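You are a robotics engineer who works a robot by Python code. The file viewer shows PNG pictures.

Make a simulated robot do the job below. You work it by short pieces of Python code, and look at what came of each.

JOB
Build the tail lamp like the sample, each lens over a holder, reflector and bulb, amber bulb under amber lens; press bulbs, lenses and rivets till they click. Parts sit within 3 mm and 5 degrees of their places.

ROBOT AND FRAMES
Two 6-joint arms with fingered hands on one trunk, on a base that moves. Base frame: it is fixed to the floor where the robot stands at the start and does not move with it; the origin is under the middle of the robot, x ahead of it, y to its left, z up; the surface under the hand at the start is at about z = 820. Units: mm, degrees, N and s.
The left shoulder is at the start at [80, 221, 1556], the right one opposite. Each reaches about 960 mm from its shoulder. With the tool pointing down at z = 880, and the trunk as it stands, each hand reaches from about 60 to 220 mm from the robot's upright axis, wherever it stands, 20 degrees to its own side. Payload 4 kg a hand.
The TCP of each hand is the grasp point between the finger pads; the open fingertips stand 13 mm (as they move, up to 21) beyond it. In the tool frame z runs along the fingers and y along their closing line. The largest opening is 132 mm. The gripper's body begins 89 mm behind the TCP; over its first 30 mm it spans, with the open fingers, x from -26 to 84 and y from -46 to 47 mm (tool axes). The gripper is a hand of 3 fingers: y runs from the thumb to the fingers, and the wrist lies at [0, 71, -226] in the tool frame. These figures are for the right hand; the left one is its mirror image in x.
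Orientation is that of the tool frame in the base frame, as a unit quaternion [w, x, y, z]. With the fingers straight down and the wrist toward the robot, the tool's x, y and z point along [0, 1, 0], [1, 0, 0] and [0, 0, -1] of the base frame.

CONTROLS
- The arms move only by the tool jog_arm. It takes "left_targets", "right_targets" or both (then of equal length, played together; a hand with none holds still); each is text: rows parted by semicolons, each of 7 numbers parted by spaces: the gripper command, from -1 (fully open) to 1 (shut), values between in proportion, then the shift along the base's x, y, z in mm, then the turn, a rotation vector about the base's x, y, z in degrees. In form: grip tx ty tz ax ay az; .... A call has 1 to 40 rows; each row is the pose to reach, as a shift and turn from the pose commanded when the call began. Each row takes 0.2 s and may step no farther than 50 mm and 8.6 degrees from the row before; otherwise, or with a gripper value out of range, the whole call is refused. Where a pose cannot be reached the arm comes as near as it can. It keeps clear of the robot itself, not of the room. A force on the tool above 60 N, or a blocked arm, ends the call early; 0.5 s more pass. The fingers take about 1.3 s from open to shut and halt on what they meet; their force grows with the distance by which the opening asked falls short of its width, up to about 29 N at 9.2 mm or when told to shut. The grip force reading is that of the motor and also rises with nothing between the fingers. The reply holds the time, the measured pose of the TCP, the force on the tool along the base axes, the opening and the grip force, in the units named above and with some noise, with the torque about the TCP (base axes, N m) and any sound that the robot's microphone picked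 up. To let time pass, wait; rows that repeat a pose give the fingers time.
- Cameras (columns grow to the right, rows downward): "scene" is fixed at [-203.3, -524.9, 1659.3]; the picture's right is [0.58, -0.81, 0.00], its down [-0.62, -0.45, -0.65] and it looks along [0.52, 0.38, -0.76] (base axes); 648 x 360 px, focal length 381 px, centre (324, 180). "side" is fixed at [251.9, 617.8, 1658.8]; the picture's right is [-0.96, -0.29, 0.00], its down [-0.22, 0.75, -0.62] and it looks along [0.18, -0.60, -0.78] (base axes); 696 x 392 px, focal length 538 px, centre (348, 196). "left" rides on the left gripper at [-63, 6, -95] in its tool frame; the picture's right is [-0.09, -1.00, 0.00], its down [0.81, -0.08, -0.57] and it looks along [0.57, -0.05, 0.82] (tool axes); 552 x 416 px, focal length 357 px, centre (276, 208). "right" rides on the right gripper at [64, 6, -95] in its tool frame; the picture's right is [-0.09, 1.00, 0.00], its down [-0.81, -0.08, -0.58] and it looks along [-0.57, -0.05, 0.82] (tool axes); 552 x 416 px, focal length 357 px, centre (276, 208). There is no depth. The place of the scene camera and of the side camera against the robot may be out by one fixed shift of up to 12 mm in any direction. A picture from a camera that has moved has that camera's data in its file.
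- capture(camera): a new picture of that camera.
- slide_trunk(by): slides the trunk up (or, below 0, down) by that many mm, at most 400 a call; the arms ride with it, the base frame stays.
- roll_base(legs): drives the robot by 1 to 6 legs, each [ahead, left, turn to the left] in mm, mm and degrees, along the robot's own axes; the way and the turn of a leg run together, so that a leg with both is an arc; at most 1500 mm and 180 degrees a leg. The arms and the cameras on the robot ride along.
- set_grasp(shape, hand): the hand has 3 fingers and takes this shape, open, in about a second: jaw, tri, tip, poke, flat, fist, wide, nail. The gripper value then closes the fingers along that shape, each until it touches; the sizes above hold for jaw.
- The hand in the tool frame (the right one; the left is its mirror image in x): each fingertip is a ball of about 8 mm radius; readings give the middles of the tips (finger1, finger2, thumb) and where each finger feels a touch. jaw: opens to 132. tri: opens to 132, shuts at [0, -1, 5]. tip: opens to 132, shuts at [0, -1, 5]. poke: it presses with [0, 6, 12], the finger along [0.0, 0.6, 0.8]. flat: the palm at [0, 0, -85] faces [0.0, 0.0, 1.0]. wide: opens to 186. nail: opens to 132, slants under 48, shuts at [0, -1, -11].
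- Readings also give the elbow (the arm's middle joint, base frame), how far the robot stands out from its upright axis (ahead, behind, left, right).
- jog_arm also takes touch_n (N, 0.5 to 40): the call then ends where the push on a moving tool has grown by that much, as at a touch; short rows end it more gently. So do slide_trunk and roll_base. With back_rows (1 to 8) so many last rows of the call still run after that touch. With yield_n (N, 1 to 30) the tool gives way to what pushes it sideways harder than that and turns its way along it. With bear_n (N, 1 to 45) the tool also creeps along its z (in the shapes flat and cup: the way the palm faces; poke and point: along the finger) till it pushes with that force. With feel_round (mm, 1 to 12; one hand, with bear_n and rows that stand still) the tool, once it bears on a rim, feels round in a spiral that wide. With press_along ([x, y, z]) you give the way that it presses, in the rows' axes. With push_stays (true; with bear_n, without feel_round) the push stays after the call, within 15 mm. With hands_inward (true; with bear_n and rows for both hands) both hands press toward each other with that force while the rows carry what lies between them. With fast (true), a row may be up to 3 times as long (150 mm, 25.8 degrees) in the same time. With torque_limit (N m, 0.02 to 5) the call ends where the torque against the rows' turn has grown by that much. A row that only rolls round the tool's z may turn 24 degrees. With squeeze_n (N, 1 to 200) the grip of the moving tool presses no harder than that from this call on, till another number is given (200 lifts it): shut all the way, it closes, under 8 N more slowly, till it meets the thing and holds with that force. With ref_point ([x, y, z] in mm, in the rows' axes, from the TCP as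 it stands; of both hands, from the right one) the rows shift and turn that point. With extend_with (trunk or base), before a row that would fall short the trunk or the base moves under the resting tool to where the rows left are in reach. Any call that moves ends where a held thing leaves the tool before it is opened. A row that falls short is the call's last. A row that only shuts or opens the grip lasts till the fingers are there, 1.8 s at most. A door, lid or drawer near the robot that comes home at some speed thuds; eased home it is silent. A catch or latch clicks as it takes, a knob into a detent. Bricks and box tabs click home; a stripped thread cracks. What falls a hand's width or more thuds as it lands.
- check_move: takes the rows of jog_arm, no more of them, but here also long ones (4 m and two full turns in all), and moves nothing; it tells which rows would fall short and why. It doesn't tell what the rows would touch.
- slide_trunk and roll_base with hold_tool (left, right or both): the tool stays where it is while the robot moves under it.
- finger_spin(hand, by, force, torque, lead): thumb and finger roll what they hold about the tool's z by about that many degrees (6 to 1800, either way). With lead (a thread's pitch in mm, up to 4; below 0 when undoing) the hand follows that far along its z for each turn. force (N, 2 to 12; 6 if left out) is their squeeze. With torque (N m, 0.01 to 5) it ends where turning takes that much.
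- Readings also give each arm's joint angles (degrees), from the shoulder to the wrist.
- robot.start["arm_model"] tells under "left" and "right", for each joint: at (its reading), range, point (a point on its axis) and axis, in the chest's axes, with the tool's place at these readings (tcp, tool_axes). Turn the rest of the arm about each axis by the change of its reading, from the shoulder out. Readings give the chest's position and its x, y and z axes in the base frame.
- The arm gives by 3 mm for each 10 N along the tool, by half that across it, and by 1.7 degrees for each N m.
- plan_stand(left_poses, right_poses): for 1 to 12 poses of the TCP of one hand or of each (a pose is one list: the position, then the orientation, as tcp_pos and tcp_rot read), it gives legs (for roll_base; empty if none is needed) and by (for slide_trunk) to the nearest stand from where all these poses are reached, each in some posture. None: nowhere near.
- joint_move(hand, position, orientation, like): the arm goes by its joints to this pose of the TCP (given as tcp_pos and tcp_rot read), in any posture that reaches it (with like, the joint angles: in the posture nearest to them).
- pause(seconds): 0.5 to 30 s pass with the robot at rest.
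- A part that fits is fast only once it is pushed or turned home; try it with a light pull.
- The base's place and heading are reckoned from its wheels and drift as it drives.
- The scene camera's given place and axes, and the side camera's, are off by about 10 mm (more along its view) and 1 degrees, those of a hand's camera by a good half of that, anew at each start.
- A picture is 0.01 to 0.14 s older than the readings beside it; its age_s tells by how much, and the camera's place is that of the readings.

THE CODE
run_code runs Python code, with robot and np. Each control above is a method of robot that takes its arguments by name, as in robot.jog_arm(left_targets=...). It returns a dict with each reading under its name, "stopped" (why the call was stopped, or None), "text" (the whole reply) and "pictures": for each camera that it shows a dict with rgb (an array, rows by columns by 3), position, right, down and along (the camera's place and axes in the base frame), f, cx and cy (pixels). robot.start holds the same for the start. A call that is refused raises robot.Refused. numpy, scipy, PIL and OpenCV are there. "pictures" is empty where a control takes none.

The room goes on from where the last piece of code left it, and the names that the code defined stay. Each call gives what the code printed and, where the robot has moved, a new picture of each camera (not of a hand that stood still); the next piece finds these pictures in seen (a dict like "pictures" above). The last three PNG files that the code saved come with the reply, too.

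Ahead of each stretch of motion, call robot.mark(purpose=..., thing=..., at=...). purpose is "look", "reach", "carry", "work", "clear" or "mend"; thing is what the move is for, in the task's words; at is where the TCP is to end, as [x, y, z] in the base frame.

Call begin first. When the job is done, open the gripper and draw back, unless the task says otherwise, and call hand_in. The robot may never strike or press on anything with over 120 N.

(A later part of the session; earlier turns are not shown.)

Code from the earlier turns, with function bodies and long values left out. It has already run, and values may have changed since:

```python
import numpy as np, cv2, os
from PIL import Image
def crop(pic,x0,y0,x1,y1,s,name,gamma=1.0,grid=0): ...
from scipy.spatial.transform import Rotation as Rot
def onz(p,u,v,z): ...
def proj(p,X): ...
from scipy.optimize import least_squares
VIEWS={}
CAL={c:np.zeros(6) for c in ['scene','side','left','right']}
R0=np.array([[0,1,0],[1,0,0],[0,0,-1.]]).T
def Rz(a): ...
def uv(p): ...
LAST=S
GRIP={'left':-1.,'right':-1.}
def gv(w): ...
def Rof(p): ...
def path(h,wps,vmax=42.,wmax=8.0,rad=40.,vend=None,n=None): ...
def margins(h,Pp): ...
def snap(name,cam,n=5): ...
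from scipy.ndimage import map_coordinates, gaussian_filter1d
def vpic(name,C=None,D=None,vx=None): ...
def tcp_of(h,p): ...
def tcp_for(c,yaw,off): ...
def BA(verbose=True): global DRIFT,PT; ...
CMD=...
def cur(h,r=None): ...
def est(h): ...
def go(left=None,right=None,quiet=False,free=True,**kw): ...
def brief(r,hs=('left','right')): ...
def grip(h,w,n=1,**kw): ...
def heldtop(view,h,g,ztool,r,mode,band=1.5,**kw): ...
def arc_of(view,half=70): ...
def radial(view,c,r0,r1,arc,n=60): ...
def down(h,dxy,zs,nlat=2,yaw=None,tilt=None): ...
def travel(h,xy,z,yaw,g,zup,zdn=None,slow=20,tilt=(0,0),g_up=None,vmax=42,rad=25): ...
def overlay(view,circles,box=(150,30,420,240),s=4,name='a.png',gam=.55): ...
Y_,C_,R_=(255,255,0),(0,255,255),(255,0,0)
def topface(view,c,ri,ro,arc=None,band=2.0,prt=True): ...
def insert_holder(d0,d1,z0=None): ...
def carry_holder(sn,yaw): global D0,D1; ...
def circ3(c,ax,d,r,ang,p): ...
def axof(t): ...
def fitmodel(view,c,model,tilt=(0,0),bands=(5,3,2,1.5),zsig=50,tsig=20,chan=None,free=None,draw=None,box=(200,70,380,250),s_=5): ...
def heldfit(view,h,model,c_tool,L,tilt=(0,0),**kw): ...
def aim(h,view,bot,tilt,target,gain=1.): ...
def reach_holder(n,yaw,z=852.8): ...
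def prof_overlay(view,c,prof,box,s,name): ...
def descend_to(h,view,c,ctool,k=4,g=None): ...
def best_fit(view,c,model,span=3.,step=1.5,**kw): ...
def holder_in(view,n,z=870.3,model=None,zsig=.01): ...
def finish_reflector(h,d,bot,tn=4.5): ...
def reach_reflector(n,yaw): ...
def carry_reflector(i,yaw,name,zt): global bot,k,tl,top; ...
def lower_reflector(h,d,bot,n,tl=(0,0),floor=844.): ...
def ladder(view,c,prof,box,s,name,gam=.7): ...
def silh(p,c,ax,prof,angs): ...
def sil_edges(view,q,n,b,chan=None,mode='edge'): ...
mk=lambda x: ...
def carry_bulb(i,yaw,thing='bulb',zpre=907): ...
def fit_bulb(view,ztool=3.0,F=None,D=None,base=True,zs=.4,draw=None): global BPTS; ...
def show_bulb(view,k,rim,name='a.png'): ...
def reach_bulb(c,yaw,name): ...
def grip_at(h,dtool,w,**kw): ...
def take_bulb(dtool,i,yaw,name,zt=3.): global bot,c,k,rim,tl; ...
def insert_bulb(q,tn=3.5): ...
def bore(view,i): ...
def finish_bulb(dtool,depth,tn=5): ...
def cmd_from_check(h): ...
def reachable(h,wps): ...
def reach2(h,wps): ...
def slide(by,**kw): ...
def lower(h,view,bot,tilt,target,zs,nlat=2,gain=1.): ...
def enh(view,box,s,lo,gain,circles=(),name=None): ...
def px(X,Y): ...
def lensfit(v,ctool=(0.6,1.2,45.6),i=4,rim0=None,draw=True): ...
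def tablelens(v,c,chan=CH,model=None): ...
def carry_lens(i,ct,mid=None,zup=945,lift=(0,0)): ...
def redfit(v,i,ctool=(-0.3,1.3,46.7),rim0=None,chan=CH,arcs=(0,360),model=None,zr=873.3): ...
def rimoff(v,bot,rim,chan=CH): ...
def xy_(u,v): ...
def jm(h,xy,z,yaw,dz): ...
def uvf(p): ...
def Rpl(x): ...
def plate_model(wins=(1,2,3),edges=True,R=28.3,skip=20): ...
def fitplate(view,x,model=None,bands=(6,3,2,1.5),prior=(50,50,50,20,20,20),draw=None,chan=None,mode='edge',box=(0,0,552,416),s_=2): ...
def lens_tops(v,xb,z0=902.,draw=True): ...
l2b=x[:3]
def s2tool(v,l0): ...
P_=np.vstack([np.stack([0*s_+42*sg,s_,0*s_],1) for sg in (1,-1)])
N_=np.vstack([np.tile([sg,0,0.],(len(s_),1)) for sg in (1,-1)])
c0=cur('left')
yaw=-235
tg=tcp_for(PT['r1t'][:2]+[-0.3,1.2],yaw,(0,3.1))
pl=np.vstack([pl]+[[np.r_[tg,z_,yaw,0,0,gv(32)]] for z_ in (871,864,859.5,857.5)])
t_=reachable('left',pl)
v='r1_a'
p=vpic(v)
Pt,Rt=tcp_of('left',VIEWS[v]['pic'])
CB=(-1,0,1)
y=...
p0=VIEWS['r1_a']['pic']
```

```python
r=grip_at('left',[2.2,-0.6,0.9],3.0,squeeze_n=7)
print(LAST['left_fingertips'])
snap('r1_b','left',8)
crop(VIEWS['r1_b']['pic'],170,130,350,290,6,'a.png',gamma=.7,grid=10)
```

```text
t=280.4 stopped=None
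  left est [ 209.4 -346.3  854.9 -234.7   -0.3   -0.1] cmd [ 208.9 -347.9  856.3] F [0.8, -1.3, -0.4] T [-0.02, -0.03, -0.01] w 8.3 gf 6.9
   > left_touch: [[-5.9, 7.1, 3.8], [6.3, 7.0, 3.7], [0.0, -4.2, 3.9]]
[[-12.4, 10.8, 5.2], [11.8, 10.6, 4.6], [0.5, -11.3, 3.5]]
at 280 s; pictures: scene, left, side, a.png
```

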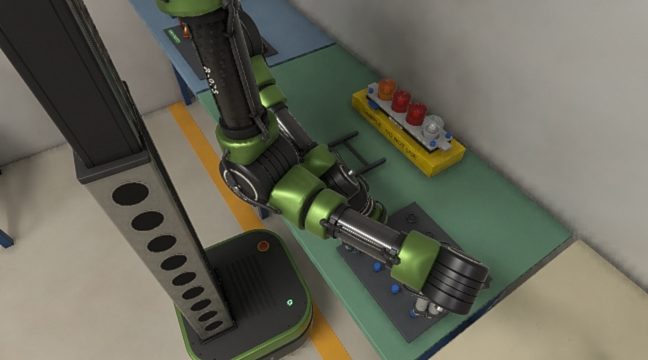

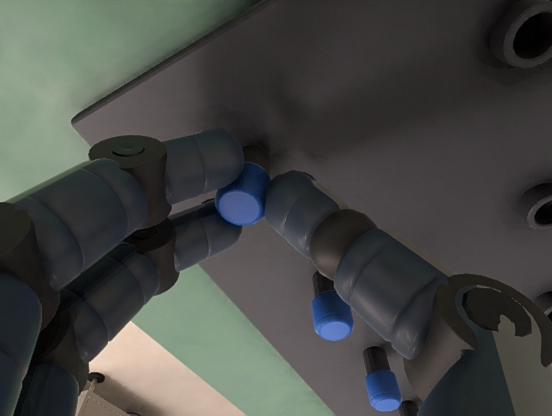

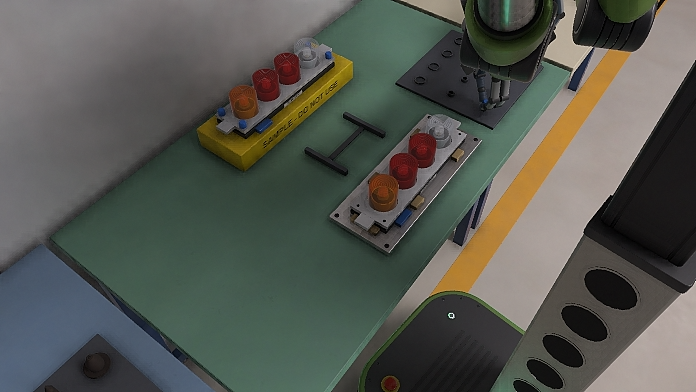

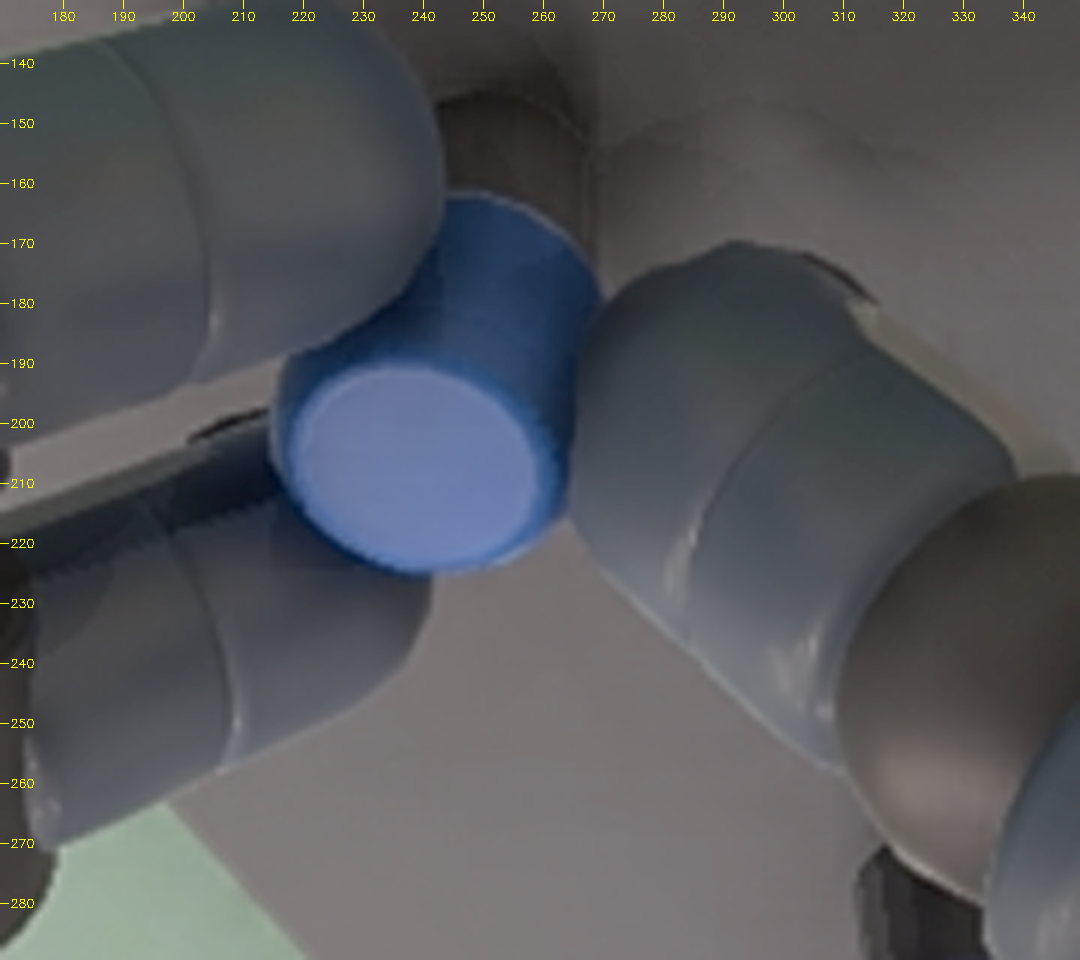

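```python
v='r1_a';p=vpic(v)
# learn the head from the upright rivet, on its blue outline and its light top
def learn(v,c0_):
    x=np.array(c0_,float)
    M=[[0,6.15,(0,360),'inbright']]
    y,e=fitmodel(v,x,M,bands=(2,1.5),tsig=.01,zsig=.01,chan=(1,1,0));y2,e=fitmodel(v,y[:3],M,free=[(0,1)],bands=(1.5,1.5),chan=(1,1,0));M[0][1]=y2[5]
    y,e=fitmodel(v,y[:3],M,bands=(1.5,1.5),tsig=.01,zsig=.01,chan=(1,1,0))
    y3,e3=fitmodel(v,y[:3],[[14.3,7.45,(-80,80),'inbright'],[3,7.4,(80,110),'inbright'],[3,7.4,(-110,-80),'inbright']],free=[(0,0),(0,1),(1,1),(2,1)],bands=(3,2,1.5),chan=CB)
    print(y[:3].round(2),y2[5:].round(2),round(e,2),y3[5:].round(2),round(e3,2));return y[:3]
c1=learn('r1_a',onz(p,245.8,209.5,855.6))
Pt,Rt=tcp_of('left',VIEWS[v]['pic']);print('tool',(Rt.T@(c1-Pt)).round(2))
v='r1_b';p=vpic(v);Pt,Rt=tcp_of('left',VIEWS[v]['pic'])
X,o_=circ3(c1,np.array([0,0,1.]),0,5,np.array([60.]),p);print('angle +60 is at px',proj(p,X),proj(p,o_))
RV=[[0,6.1,(0,360),'inbright'],[14.3,7.45,(-70,5),'inbright'],[14.3,7.45,(0,1),'inbright']]
for arc in ((-70,5),(-5,70)):
    x,e=fitmodel(v,onz(p,239,207,855.2),[[0,6.1,(0,360),'inbright'],[14.3,7.45,arc,'inbright']],tilt=(0,0),bands=(5,3,2,1.5),zsig=.5,chan=(0,.3,1),draw='a.png' if arc[0]<-10 else 'b.png',box=(200,140,300,240),s_=8)
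    a_=Rt.T@axof(x[3:5]);print(arc,x.round(2),round(e,2),'tool top',(Rt.T@(x[:3]-Pt)).round(2),'lean in tool x,y',np.degrees(a_[:2]).round(1))
```

```text
[ 207.55 -343.38  855.6 ] [5.88] 0.3 [13.64  7.34  7.18  7.7 ] 0.39
tool [1.89 2.88 0.88]
angle +60 is at px [[228.35 200.43]] [243.48 209.38]
(-70, 5) [ 205.3  -343.26  853.02   -5.89    6.23] 0.21 tool top [1.71 4.76 1.38] lean in tool x,y [1.3 8.1]
(-5, 70) [ 209.53 -341.02  859.73  -10.33    2.13] 0.32 tool top [-3.03  4.11 -5.32] lean in tool x,y [7.2 7.3]
at 280 s; pictures: a.png, b.png
```

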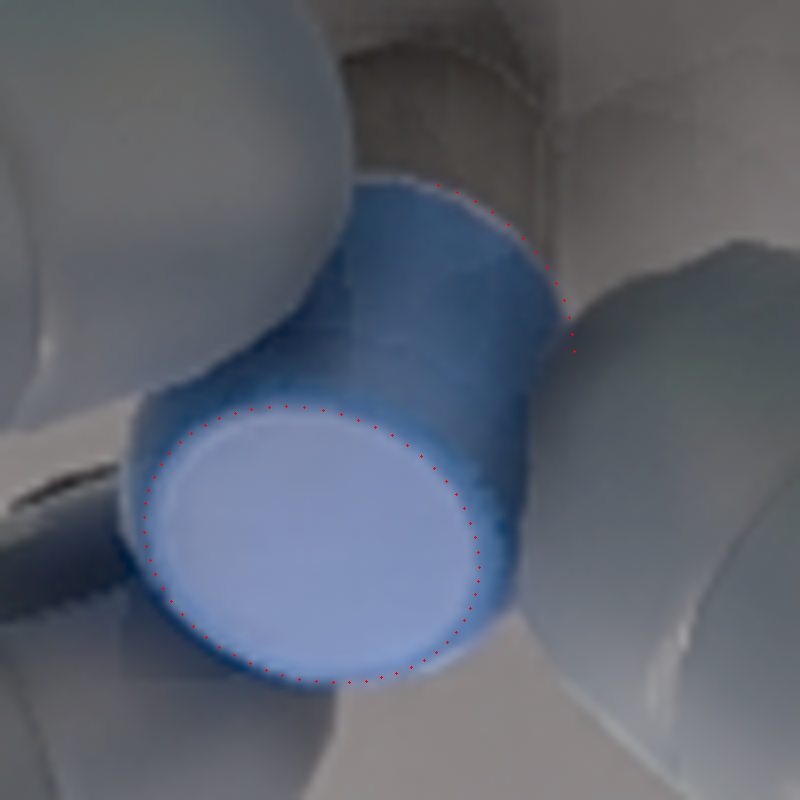

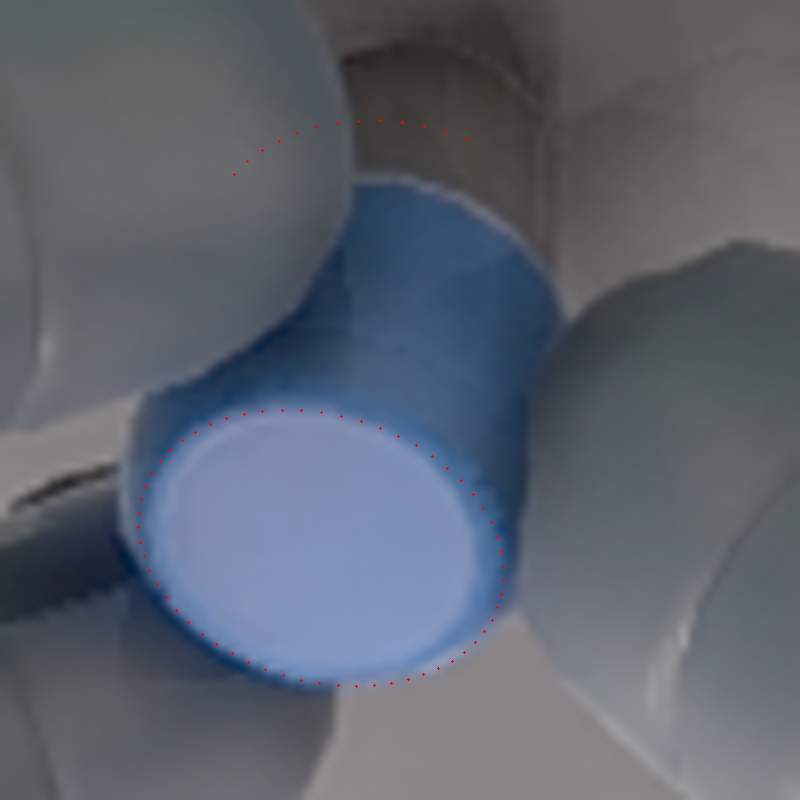

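```python
for n in ('H1','H2'):
    x,e=best_fit('l1_c',PT[n]+[0,1.3,.6],[[0,3.55,(0,360),'indark'],[0,7.4,(-120,120),'edge']][:1],span=1.5,tsig=.01,zsig=.01);print(n,(x[:3]-PT[n]).round(2),round(e,2))
g_=GRIP['left'];c0=cur('left');sh=(Rof(c0)@[0,-2.2,0])[:2]
up=down('left',sh,c0[2]+np.array([0.8,2.5,6,11,17,25]),nlat=2)
tg=tcp_for(PT['H2'][:2]+[-0.3,1.3],-188,(0.5,4.0))
robot.mark(purpose='carry',thing='rivet',at=[tg[0],tg[1],871])
sv=CMD['left'].copy();CMD['left']=up[-1].copy()
pl=path('left',[[*up[-1][:2],944,-235,0,0,g_],[*xy_(305,-20),948,-212,0,0,g_],[*tg,946,-188,0,0,g_],[*tg,915,-188,0,0,g_]],rad=[28,100,18])
CMD['left']=sv
pl=np.vstack([up,pl]+[[np.r_[tg,z_,-188,0,0,g_]] for z_ in (905,898,895)])
print([np.r_[uv(p_[:3]),round(p_[3])].tolist() for p_ in pl]);print(margins('left',pl));t_=reachable('left',pl);print(t_)
```

```text
H1 [-0.39  1.94  0.6 ] 0.12
H2 [-0.9   1.93  0.6 ] 0.14
[[323.0, -247.0, 857.0, -235.0], [324.0, -248.0, 859.0, -235.0], [324.0, -248.0, 862.0, -235.0], [324.0, -248.0, 867.0, -235.0], [324.0, -248.0, 873.0, -235.0], [324.0, -248.0, 881.0, -235.0], [324.0, -248.0, 895.0, -235.0], [324.0, -246.0, 927.0, -235.0], [321.0, -213.0, 945.0, -231.0], [318.0, -171.0, 945.0, -227.0], [314.0, -130.0, 946.0, -223.0], [311.0, -88.0, 947.0, -219.0], [309.0, -46.0, 947.0, -214.0], [309.0, -4.0, 947.0, -210.0], [310.0, 37.0, 947.0, -205.0], [312.0, 79.0, 947.0, -199.0], [316.0, 121.0, 947.0, -194.0], [318.0, 161.0, 944.0, -189.0], [319.0, 168.0, 923.0, -188.0], [319.0, 168.0, 915.0, -188.0], [319.0, 168.0, 905.0, -188.0], [319.0, 168.0, 898.0, -188.0], [319.0, 168.0, 895.0, -188.0]]
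29/3 30/3 32/3 34/0 34/0 34/0 34/0 34/0 35/0 35/0 35/0 36/0 36/0 36/5 34/5 34/3 31/3 28/3 32/3 33/3 35/3 37/1 37/1
ok
at 280 s; pictures: scene, side
```

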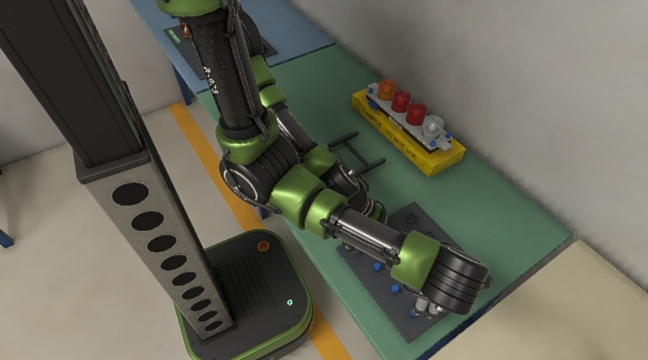

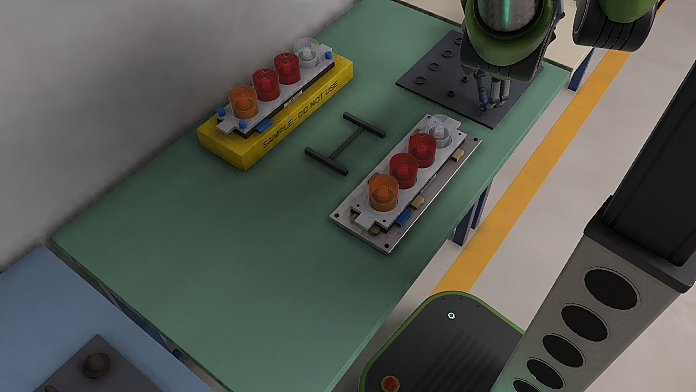

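```python
r=go(left=up,free=False)
snap('r1_c','left',8)
crop(VIEWS['r1_c']['pic'],190,110,310,240,8,'a.png',gamma=.7,grid=10)
```

```text
t=282.8 stopped=None
  left est [ 211.4 -350.2  880.5 -234.8   -0.3    0. ] cmd [ 210.2 -349.7  881.3] F [0.4, 0.6, -0.2] T [-0.02, -0.04, -0.03] w 8.3 gf 7.2
   > left_touch: [[-5.6, 6.7, 4.7], [5.6, 7.7, 4.7], [0.5, -3.3, 4.3]]
at 283 s; pictures: scene, left, side, a.png
```

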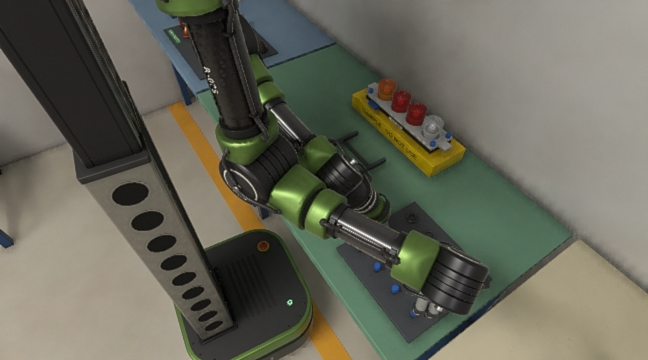

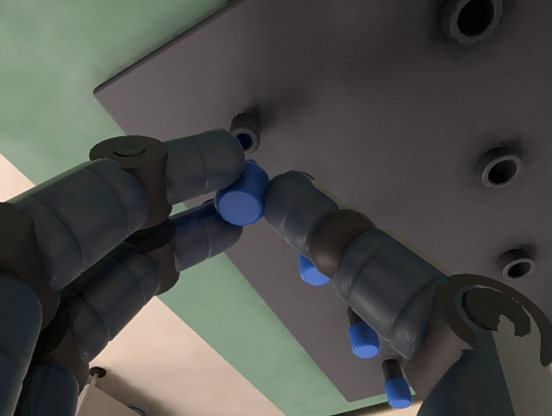

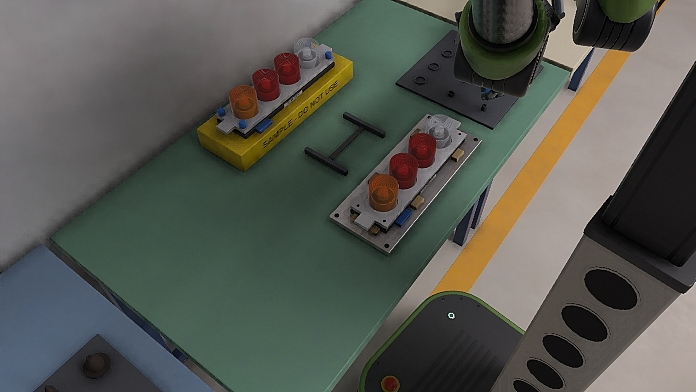

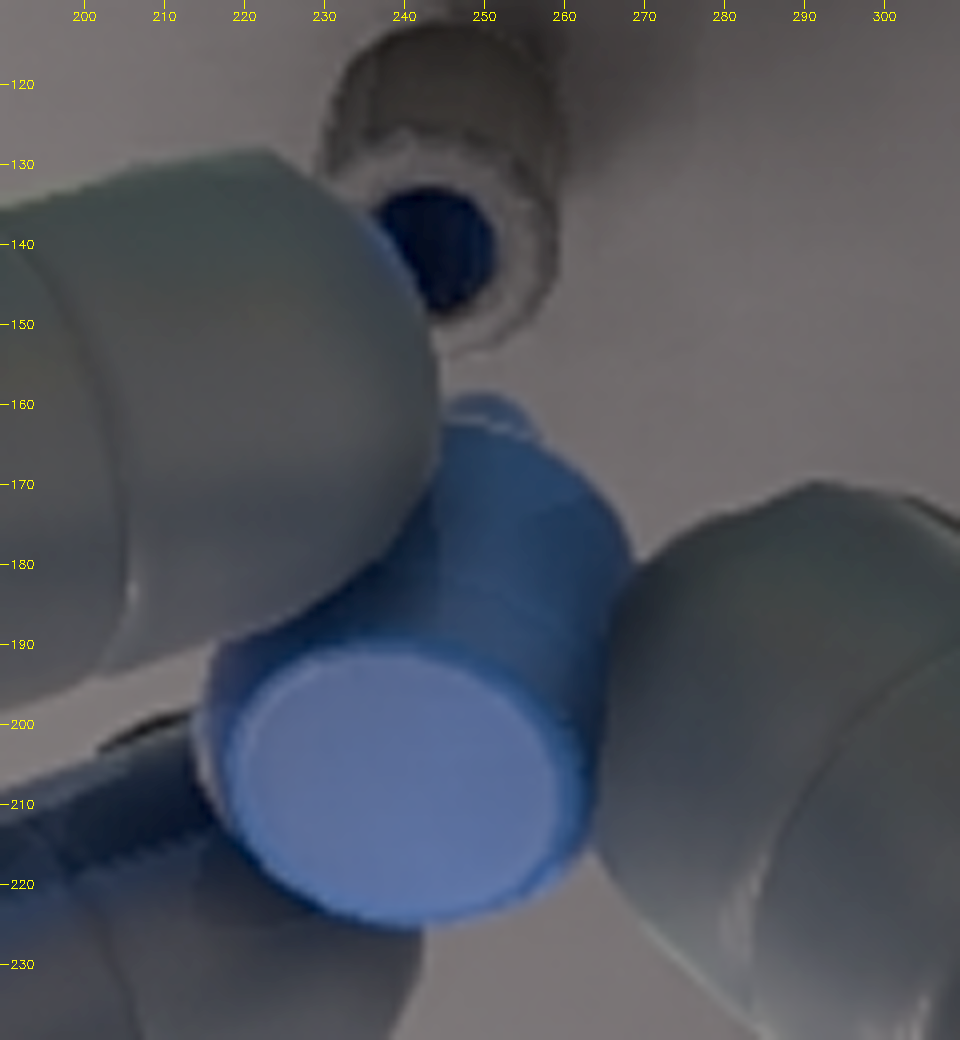

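```python
def toolview(v):
    """the calibrated camera in the tool frame"""
    h=VIEWS[v]['cam'];Pt,Rt=tcp_of(h,VIEWS[v]['pic']);p=dict(vpic(v));p['position']=Rt.T@(p['position']-Pt)
    for k in ('right','down','along'):p[k]=Rt.T@p[k]
    return p,Pt,Rt
def edgepts(v,pts,nrm,b=2.5,chan=CB):
    g=VIEWS[v]['pic']['rgb'].astype(float)@np.array(chan,float);tt=np.arange(-b,b+.01,.1);Q=pts[:,None]+nrm[:,None]*tt[None,:,None]-.5
    I=map_coordinates(g,[Q[...,1],Q[...,0]],order=3,mode='nearest');G=-gaussian_filter1d(I,5,axis=1,order=1,mode='nearest');j=G.argmax(1)
    return pts+nrm*tt[j][:,None],(j>0)&(j<len(tt)-1)
v='r1_c';p=vpic(v);Pt,Rt=tcp_of('left',VIEWS[v]['pic'])
for Ls in (23,24.5,26):
    RV=[[0,5.95,(0,360),'inbright'],[13.8,7.4,(-62,-8),'inbright'],[Ls,2.4,(-65,30),'inbright']]
    x,e=fitmodel(v,Pt+Rt@[0.9,4.8,0.0],RV,tilt=-(np.degrees(Rt@[0,-.12,0]))[:2],bands=(3,2,1.5,1.2),zsig=.2,chan=(-.3,.3,1),draw='a.png' if Ls==24.5 else None,box=(200,140,300,240),s_=10)
    a_=Rt.T@axof(x[3:5]);tp=Rt.T@(x[:3]-Pt);print(Ls,round(e,2),'tool top',tp.round(2),'lean in tool x,y',np.degrees(a_[:2]).round(1),'tip',(tp-a_*Ls).round(2))
x,e=best_fit(v,np.r_[207.3,-343.8,841.8],[[0,3.1,(-120,20),'indark'],[0,5.6,(-130,20),'inbright']],span=2,step=1,tsig=.01,zsig=.01);print('post',x[:3].round(2),e,(Rt.T@(x[:3]-Pt)).round(2))
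```

```text
23 0.24 tool top [-0.06  4.54 -1.25] lean in tool x,y [0.1 8.6] tip [-0.11  1.07 21.49]
24.5 0.23 tool top [1.38 4.73 0.85] lean in tool x,y [-1.   5.1] tip [ 1.81  2.54 25.25]
26 0.19 tool top [0.78 4.69 0.01] lean in tool x,y [0.9 4.9] tip [ 0.39  2.46 25.91]
post [ 209.12 -343.91  841.8 ] 0.3601087174514942 [-1.77  6.1  38.45]
at 283 s; pictures: a.png
```

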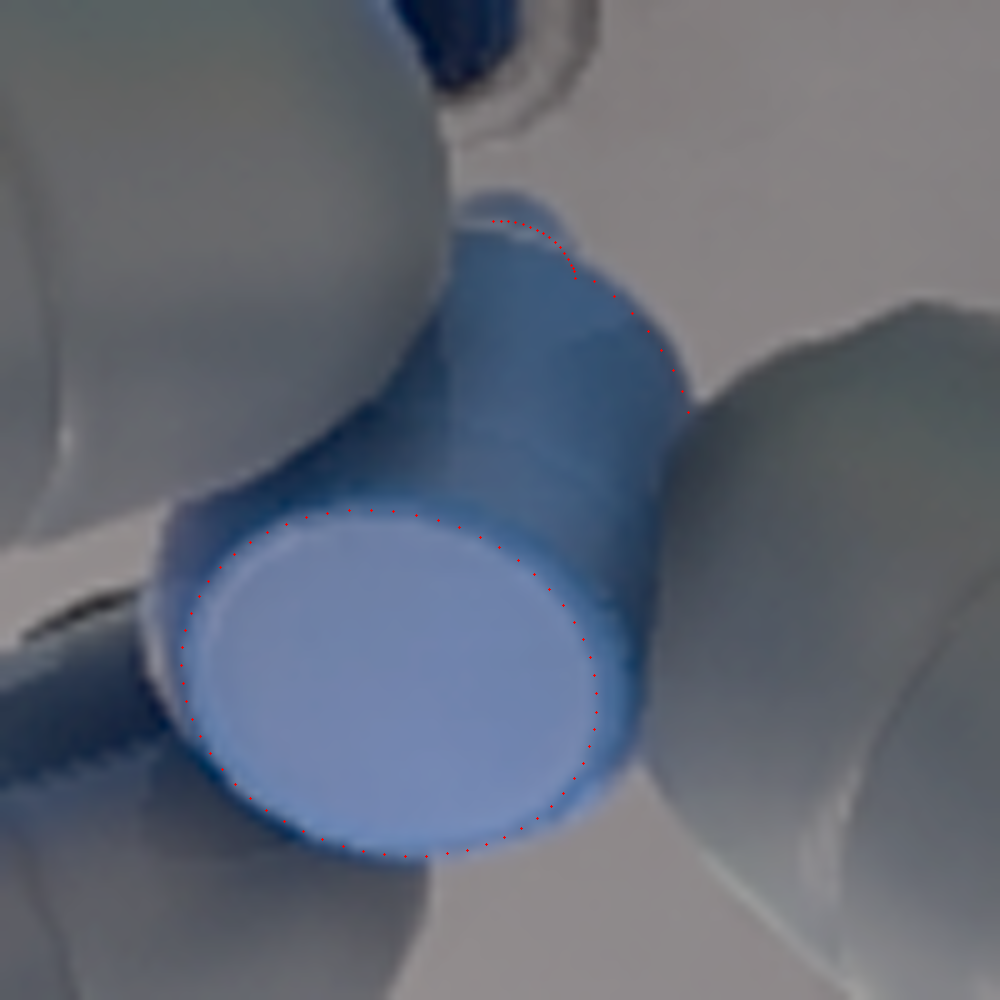

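```python
snap('r1_R','right',10);snap('r1_S','side',10)
top=x_=Pt+Rt@[0.8,4.7,0]
for v,s_,nm in (('r1_R',10,'a.png'),('r1_S',20,'b.png')):
    q=proj(vpic(v),top-[0,0,13]);print(v,q.round(1));w=45 if v=='r1_R' else 20
    crop(VIEWS[v]['pic'],max(0,int(q[0])-w),max(0,int(q[1])-w),int(q[0])+w,int(q[1])+w,s_,nm,gamma=.6,grid=10)
crop(VIEWS['r1_R']['pic'],0,0,552,416,2,'c.png',gamma=.7)
```

```text
r1_R [119.5 318. ]
r1_S [487.3  96.8]
at 283 s; pictures: a.png, b.png, c.png
```

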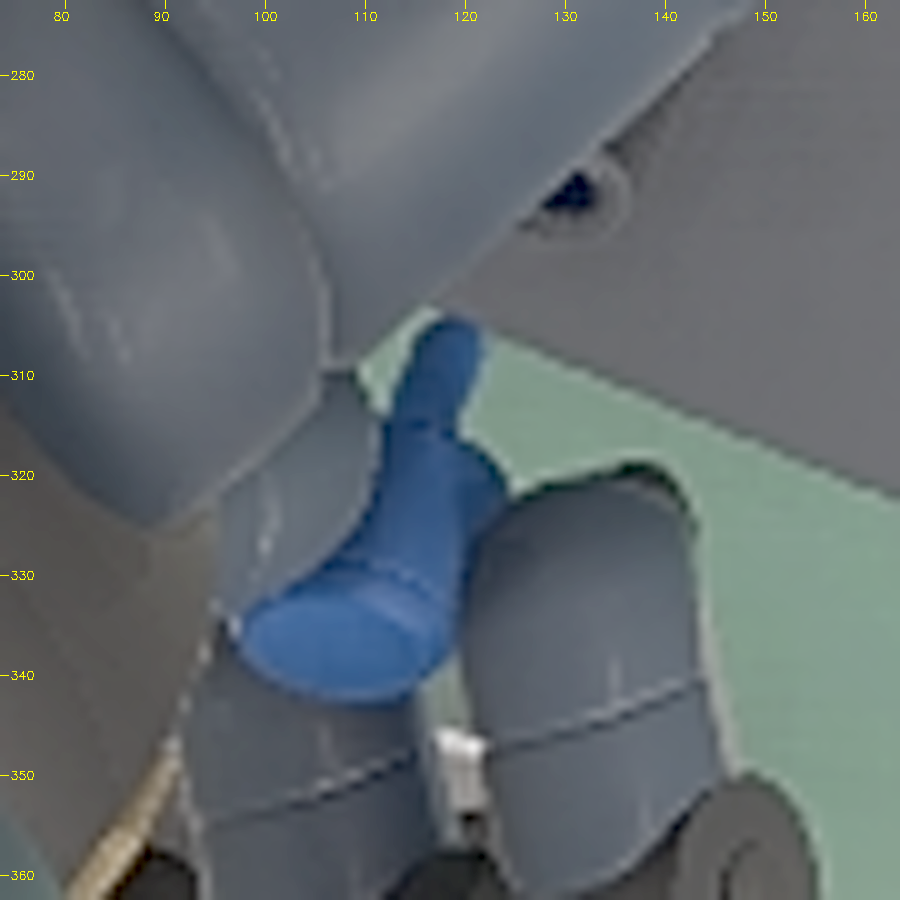

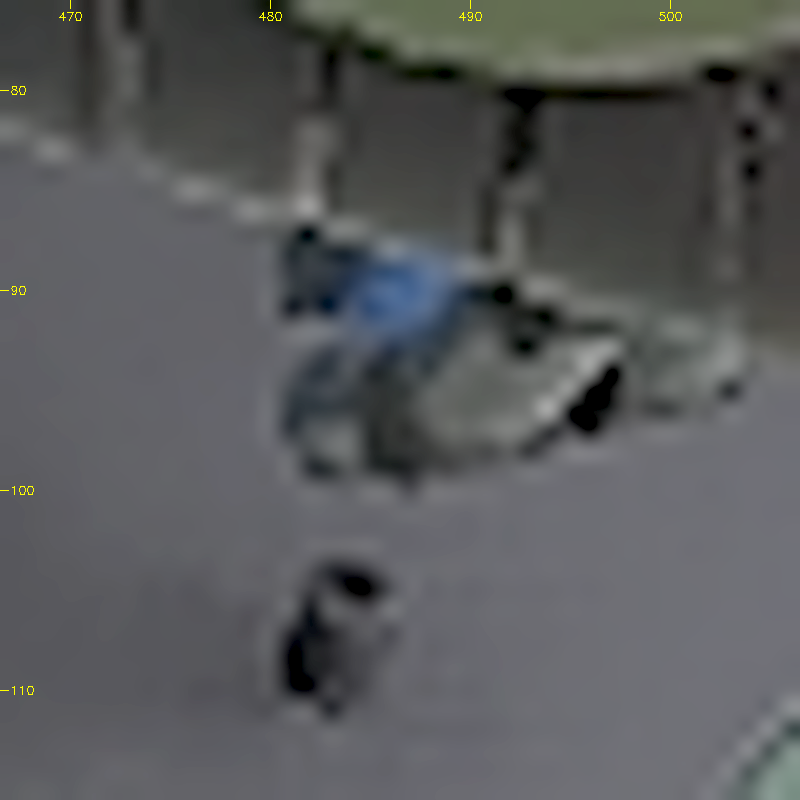

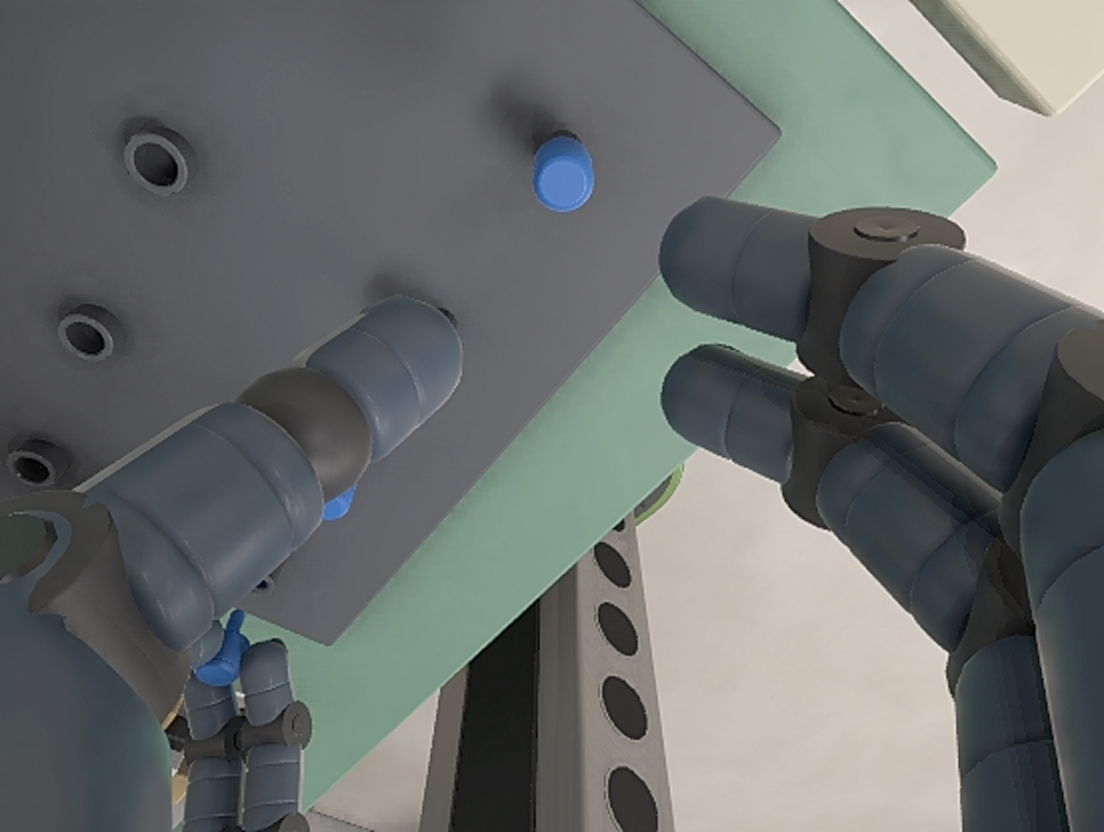

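```python
pL=vpic('r1_c');pR=vpic('r1_R');Pt,Rt=tcp_of('left',VIEWS['r1_c']['pic'])
def sup(p,c,ax,prof,angs): return silh(p,c,ax,prof,np.array(angs,float))
def rv_obs(x):
    top=Pt+Rt@x[:3];ax=Rt@np.array([np.radians(x[3]),np.radians(x[4]),-1]);ax/=np.linalg.norm(ax);L=x[5];rs=x[6];Hh=x[7]
    cap=[(0,5.95),(-.8,6.75),(-2,7.25),(-3.5,7.4)];head=cap+[(-Hh,7.4)];stem=[(-L+1.2,rs),(-L,rs-.5)]
    off=pR['right']*x[8]+pR['down']*x[9]
    return [('r1_c',*sup(pL,top,ax,cap,np.arange(50,125,8))),('r1_c',*sup(pL,top,ax,cap,np.arange(165,200,8))),('r1_c',*sup(pL,top,ax,head,np.arange(-58,-18,6))),('r1_c',*sup(pL,top,ax,stem,np.arange(-112,-35,8))),
            ('r1_R',*sup(pR,top+off,ax,cap,np.arange(10,150,10))),('r1_R',*sup(pR,top+off,ax,head,np.arange(-60,-10,10))),('r1_R',*sup(pR,top+off,ax,stem,np.arange(-160,15,10)))]
x=np.array([0.8,4.7,0,0,5,27,2.4,13.8,0,0.])
q0=proj(pR,Pt+Rt@x[:3]);dd=(Pt-pR['position'])@pR['along'];x[8:]=(np.array([107.3,337])-q0)*dd/pR['f'];x0=x.copy()
for b in (4,3,2,1.5,1.5):
    O=rv_obs(x);E=[edgepts(v,q,n,b) for v,q,n in O]
    f=lambda x:np.concatenate([((q-e)*n).sum(1)[ok] for (v,q,n),(e,ok) in zip(rv_obs(x),E)]+[(x-x0)/[9,9,.4,30,30,9,1,1,9,9]])
    s=least_squares(f,x,loss='cauchy',f_scale=.4);x=s.x
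print(x.round(2),np.median(np.abs(s.fun[:-10])));xr1=x.copy()
a_=np.array([np.radians(x[3]),np.radians(x[4]),-1]);print('tip in tool',(x[:3]-a_*x[5]).round(2))
ims=[]
for v,box in (('r1_c',(200,140,290,240)),('r1_R',(90,295,135,345))):
    s_=900//(box[3]-box[1]);I=enh(v,box,s_,0,2.0)
    for vv,q,n in rv_obs(x):
        if vv==v:
            for a in q: cv2.circle(I,(int((a[0]-box[0])*s_),int((a[1]-box[1])*s_)),2,R_,-1)
    ims.append(I)
Image.fromarray(np.hstack(ims)).save('a.png')
```

```text
[ 0.54  3.91 -0.1   1.13  2.35 25.42  2.29 12.78 -2.6   2.87] 0.15657223177849136
tip in tool [ 0.04  2.87 25.32]
at 283 s; pictures: a.png
```

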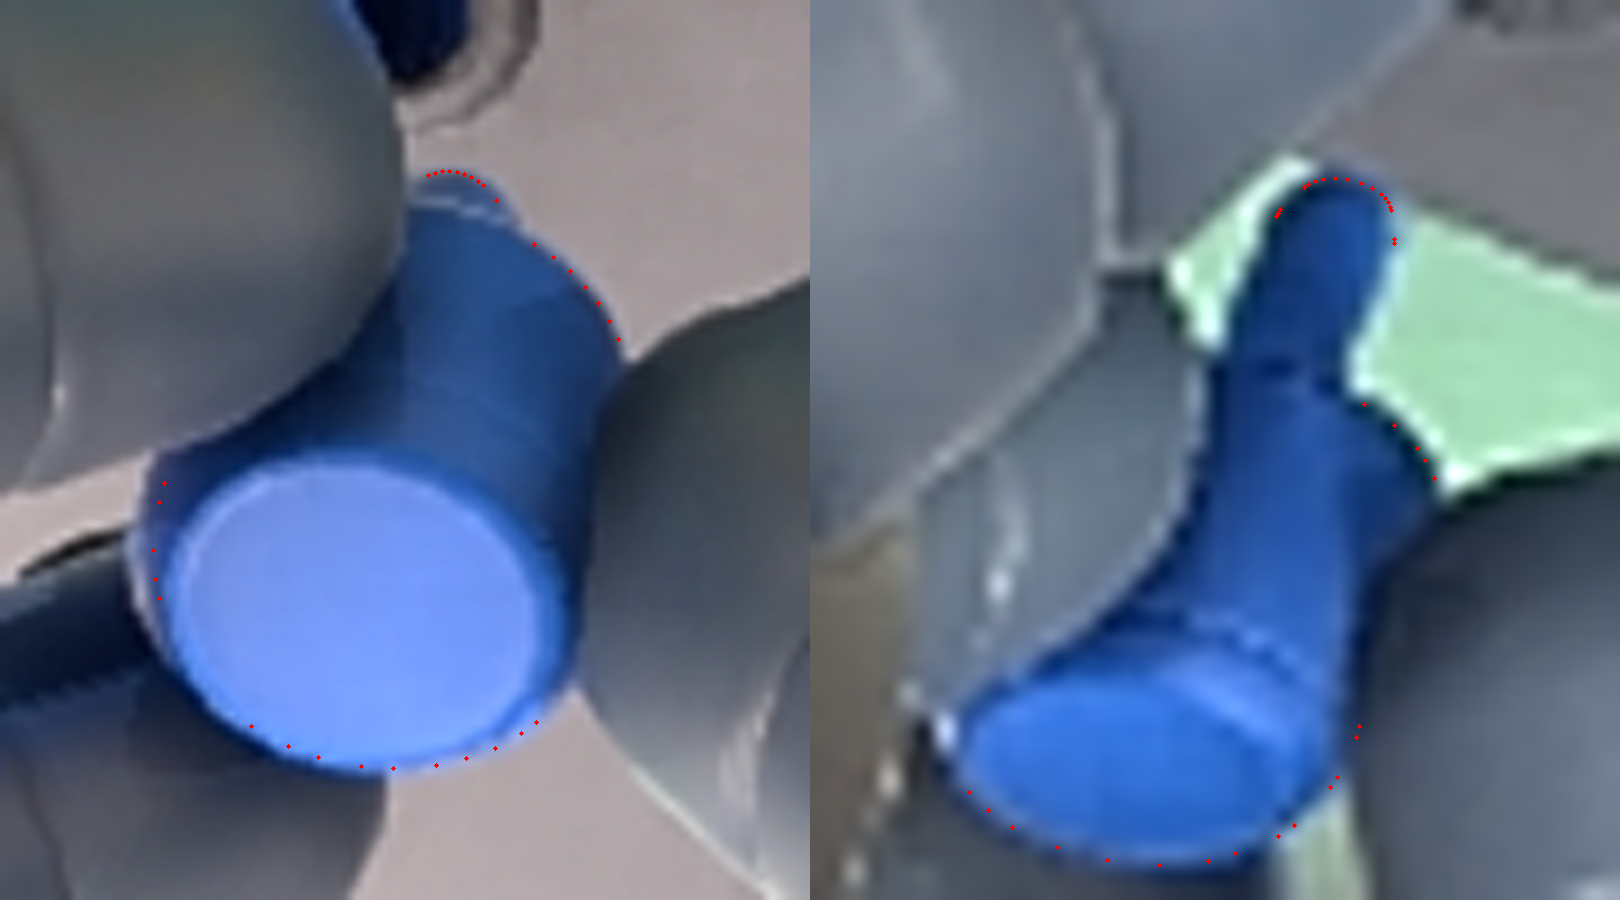

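```python
def plumb_pose(yaw,lean,tip_tool,target,g):
    a=Rz(yaw)@R0@np.array([np.radians(lean[0]),np.radians(lean[1]),-1.]);a/=np.linalg.norm(a)
    ax=np.cross(a,[0,0,1.]);t=ax/max(np.linalg.norm(ax),1e-9)*np.arcsin(np.linalg.norm(ax))
    R=Rot.from_rotvec(t).as_matrix()@Rz(yaw)@R0
    return np.r_[np.array(target)-R@np.array(tip_tool),yaw,np.degrees(t[:2]),g]
g_=GRIP['left'];c0=cur('left')
q=plumb_pose(-188,(0.8,4.3),(0.1,2.7,25.4),np.r_[PT['H2'][:2]+[-0.7,1.5],866.5],g_);print(q.round(2))
Z=lambda q,z:np.r_[q[:2],z,q[3:]]
pl=path('left',[[*c0[:2],944,-235,0,0,g_],[*xy_(305,-20),948,-212,q[4]/2,q[5]/2,g_],Z(q,946),Z(q,915)],rad=[28,100,18])
pl=np.vstack([pl]+[[Z(q,q[2]+d_)] for d_ in (12,4,0)])
print(margins('left',pl));t_=reachable('left',pl);print(t_)
if t_=='ok':
    r=go(left=pl)
    snap('h2_a','left',10)
    crop(VIEWS['h2_a']['pic'],190,110,310,240,8,'a.png',gamma=.7,grid=10)
```

```text
[ 358.73   39.03  891.62 -188.     -0.19    4.36    0.95]
34/0 35/0 35/0 35/0 36/0 36/0 38/0 37/5 36/5 33/3 30/3 28/3 31/3 33/3 35/3 36/3 37/1
ok
t=286.5 stopped=None
  left est [ 358.9   39.6  892.2 -188.1   -0.4    4. ] cmd [358.8  39.2 891.8] F [0.0, 0.4, 0.5] T [-0.01, 0.02, 0.01] w 8.2 gf 6.4
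   > left_touch: [[-6.1, 6.6, 4.3], [5.8, 7.7, 4.6], [0.2, -3.3, 4.2]]
at 286 s; pictures: scene, left, side, a.png
```

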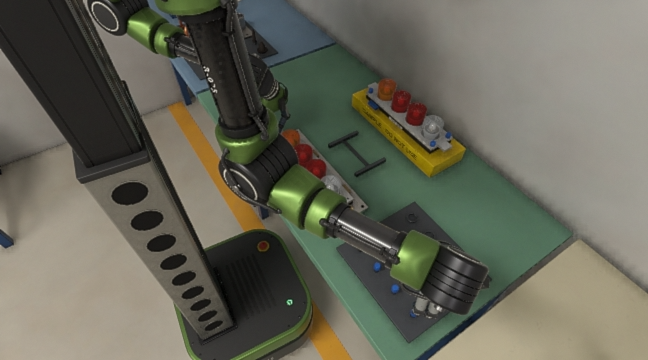

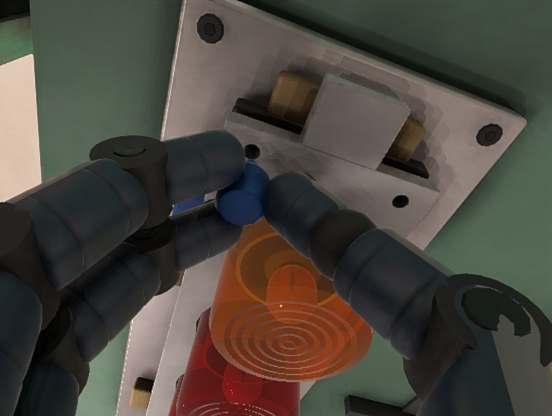

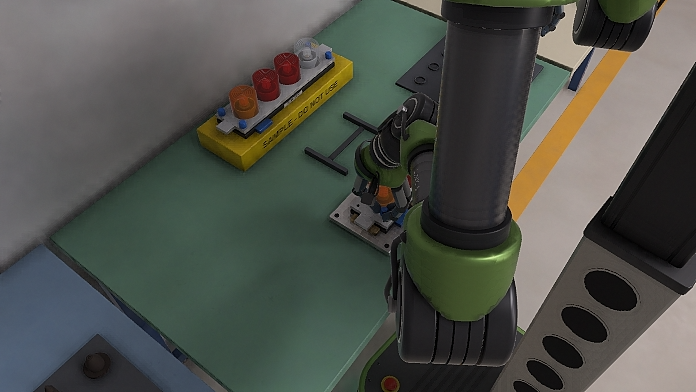

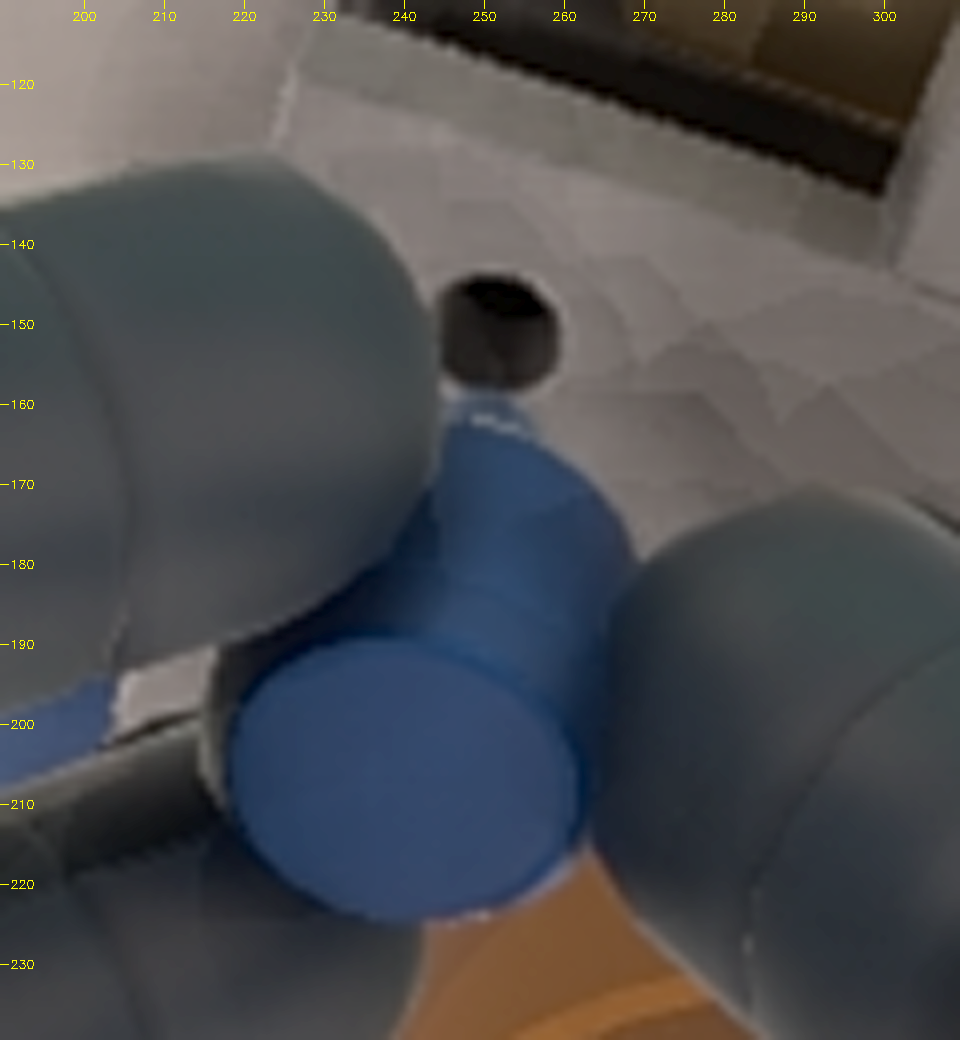

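```python
def hole(v,q,z,r_=2.9,arc=(0,360),mode='indark'):
    x,e=fitmodel(v,onz(vpic(v),*q,z),[[0,r_,arc,mode]],bands=(2.5,1.5,1.5),tsig=.01,zsig=.01);return x[:3],e
v='h2_a';Pt,Rt=tcp_of('left',VIEWS[v]['pic'])
for z_ in (855.5,856.5,857.5):
    a,e=hole(v,(252,151.5),z_,arc=(-170,60));b,e2=hole(v,(400.5,201.5),z_);print(z_,a.round(2),b.round(2),np.linalg.norm(a-b).round(2),round(e,2),round(e2,2))
f4,e=hole(v,(210.5,28.5),834.3,r_=4.9);f3,e2=hole(v,(489,134.5),834.3,r_=4.9);print('F',(f4-PT['F4']).round(2),(f3-PT['F3']).round(2),np.linalg.norm(f4-f3).round(2),np.linalg.norm(PT['F4']-PT['F3']).round(2),e,e2)
tip=Pt+Rt@[0.1,2.7,25.4];print('tip',tip.round(2),proj(vpic(v),tip))
a,e=hole(v,(252,151.5),856.5,arc=(-170,60));b,e2=hole(v,(400.5,201.5),856.5)
print('hole-tip',(a-tip).round(2),'in tool',(Rt.T@np.r_[(a-tip)[:2],0]).round(2))
ims=[enh(v,(235,135,270,175),18,0,2.2,[(a,2.9,R_),(a-[0,0,7.5],2.9,Y_),(tip+[0,0,1],2.4,C_)]),enh(v,(383,182,418,222),18,0,2.2,[(b,2.9,R_),(b-[0,0,7.5],2.9,Y_)])]
Image.fromarray(np.hstack(ims)).save('a.png')
```

```text
855.5 [354.17  38.73 855.5 ] [410.83  16.51 855.5 ] 60.86 0.2 0.41
856.5 [354.3   39.24 856.5 ] [410.47  17.19 856.5 ] 60.35 0.19 0.4
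857.5 [354.43  39.74 857.5 ] [410.12  17.89 857.5 ] 59.83 0.2 0.31
F [-0.05  1.05  0.54] [-0.18  1.57  0.49] 115.53 115.84 0.20316337310293547 0.19385257269611164
tip [354.95  39.96 866.78] [250.52 163.84]
hole-tip [ -0.66  -0.72 -10.28] in tool [0.81 0.55 0.05]
at 286 s; pictures: a.png
```

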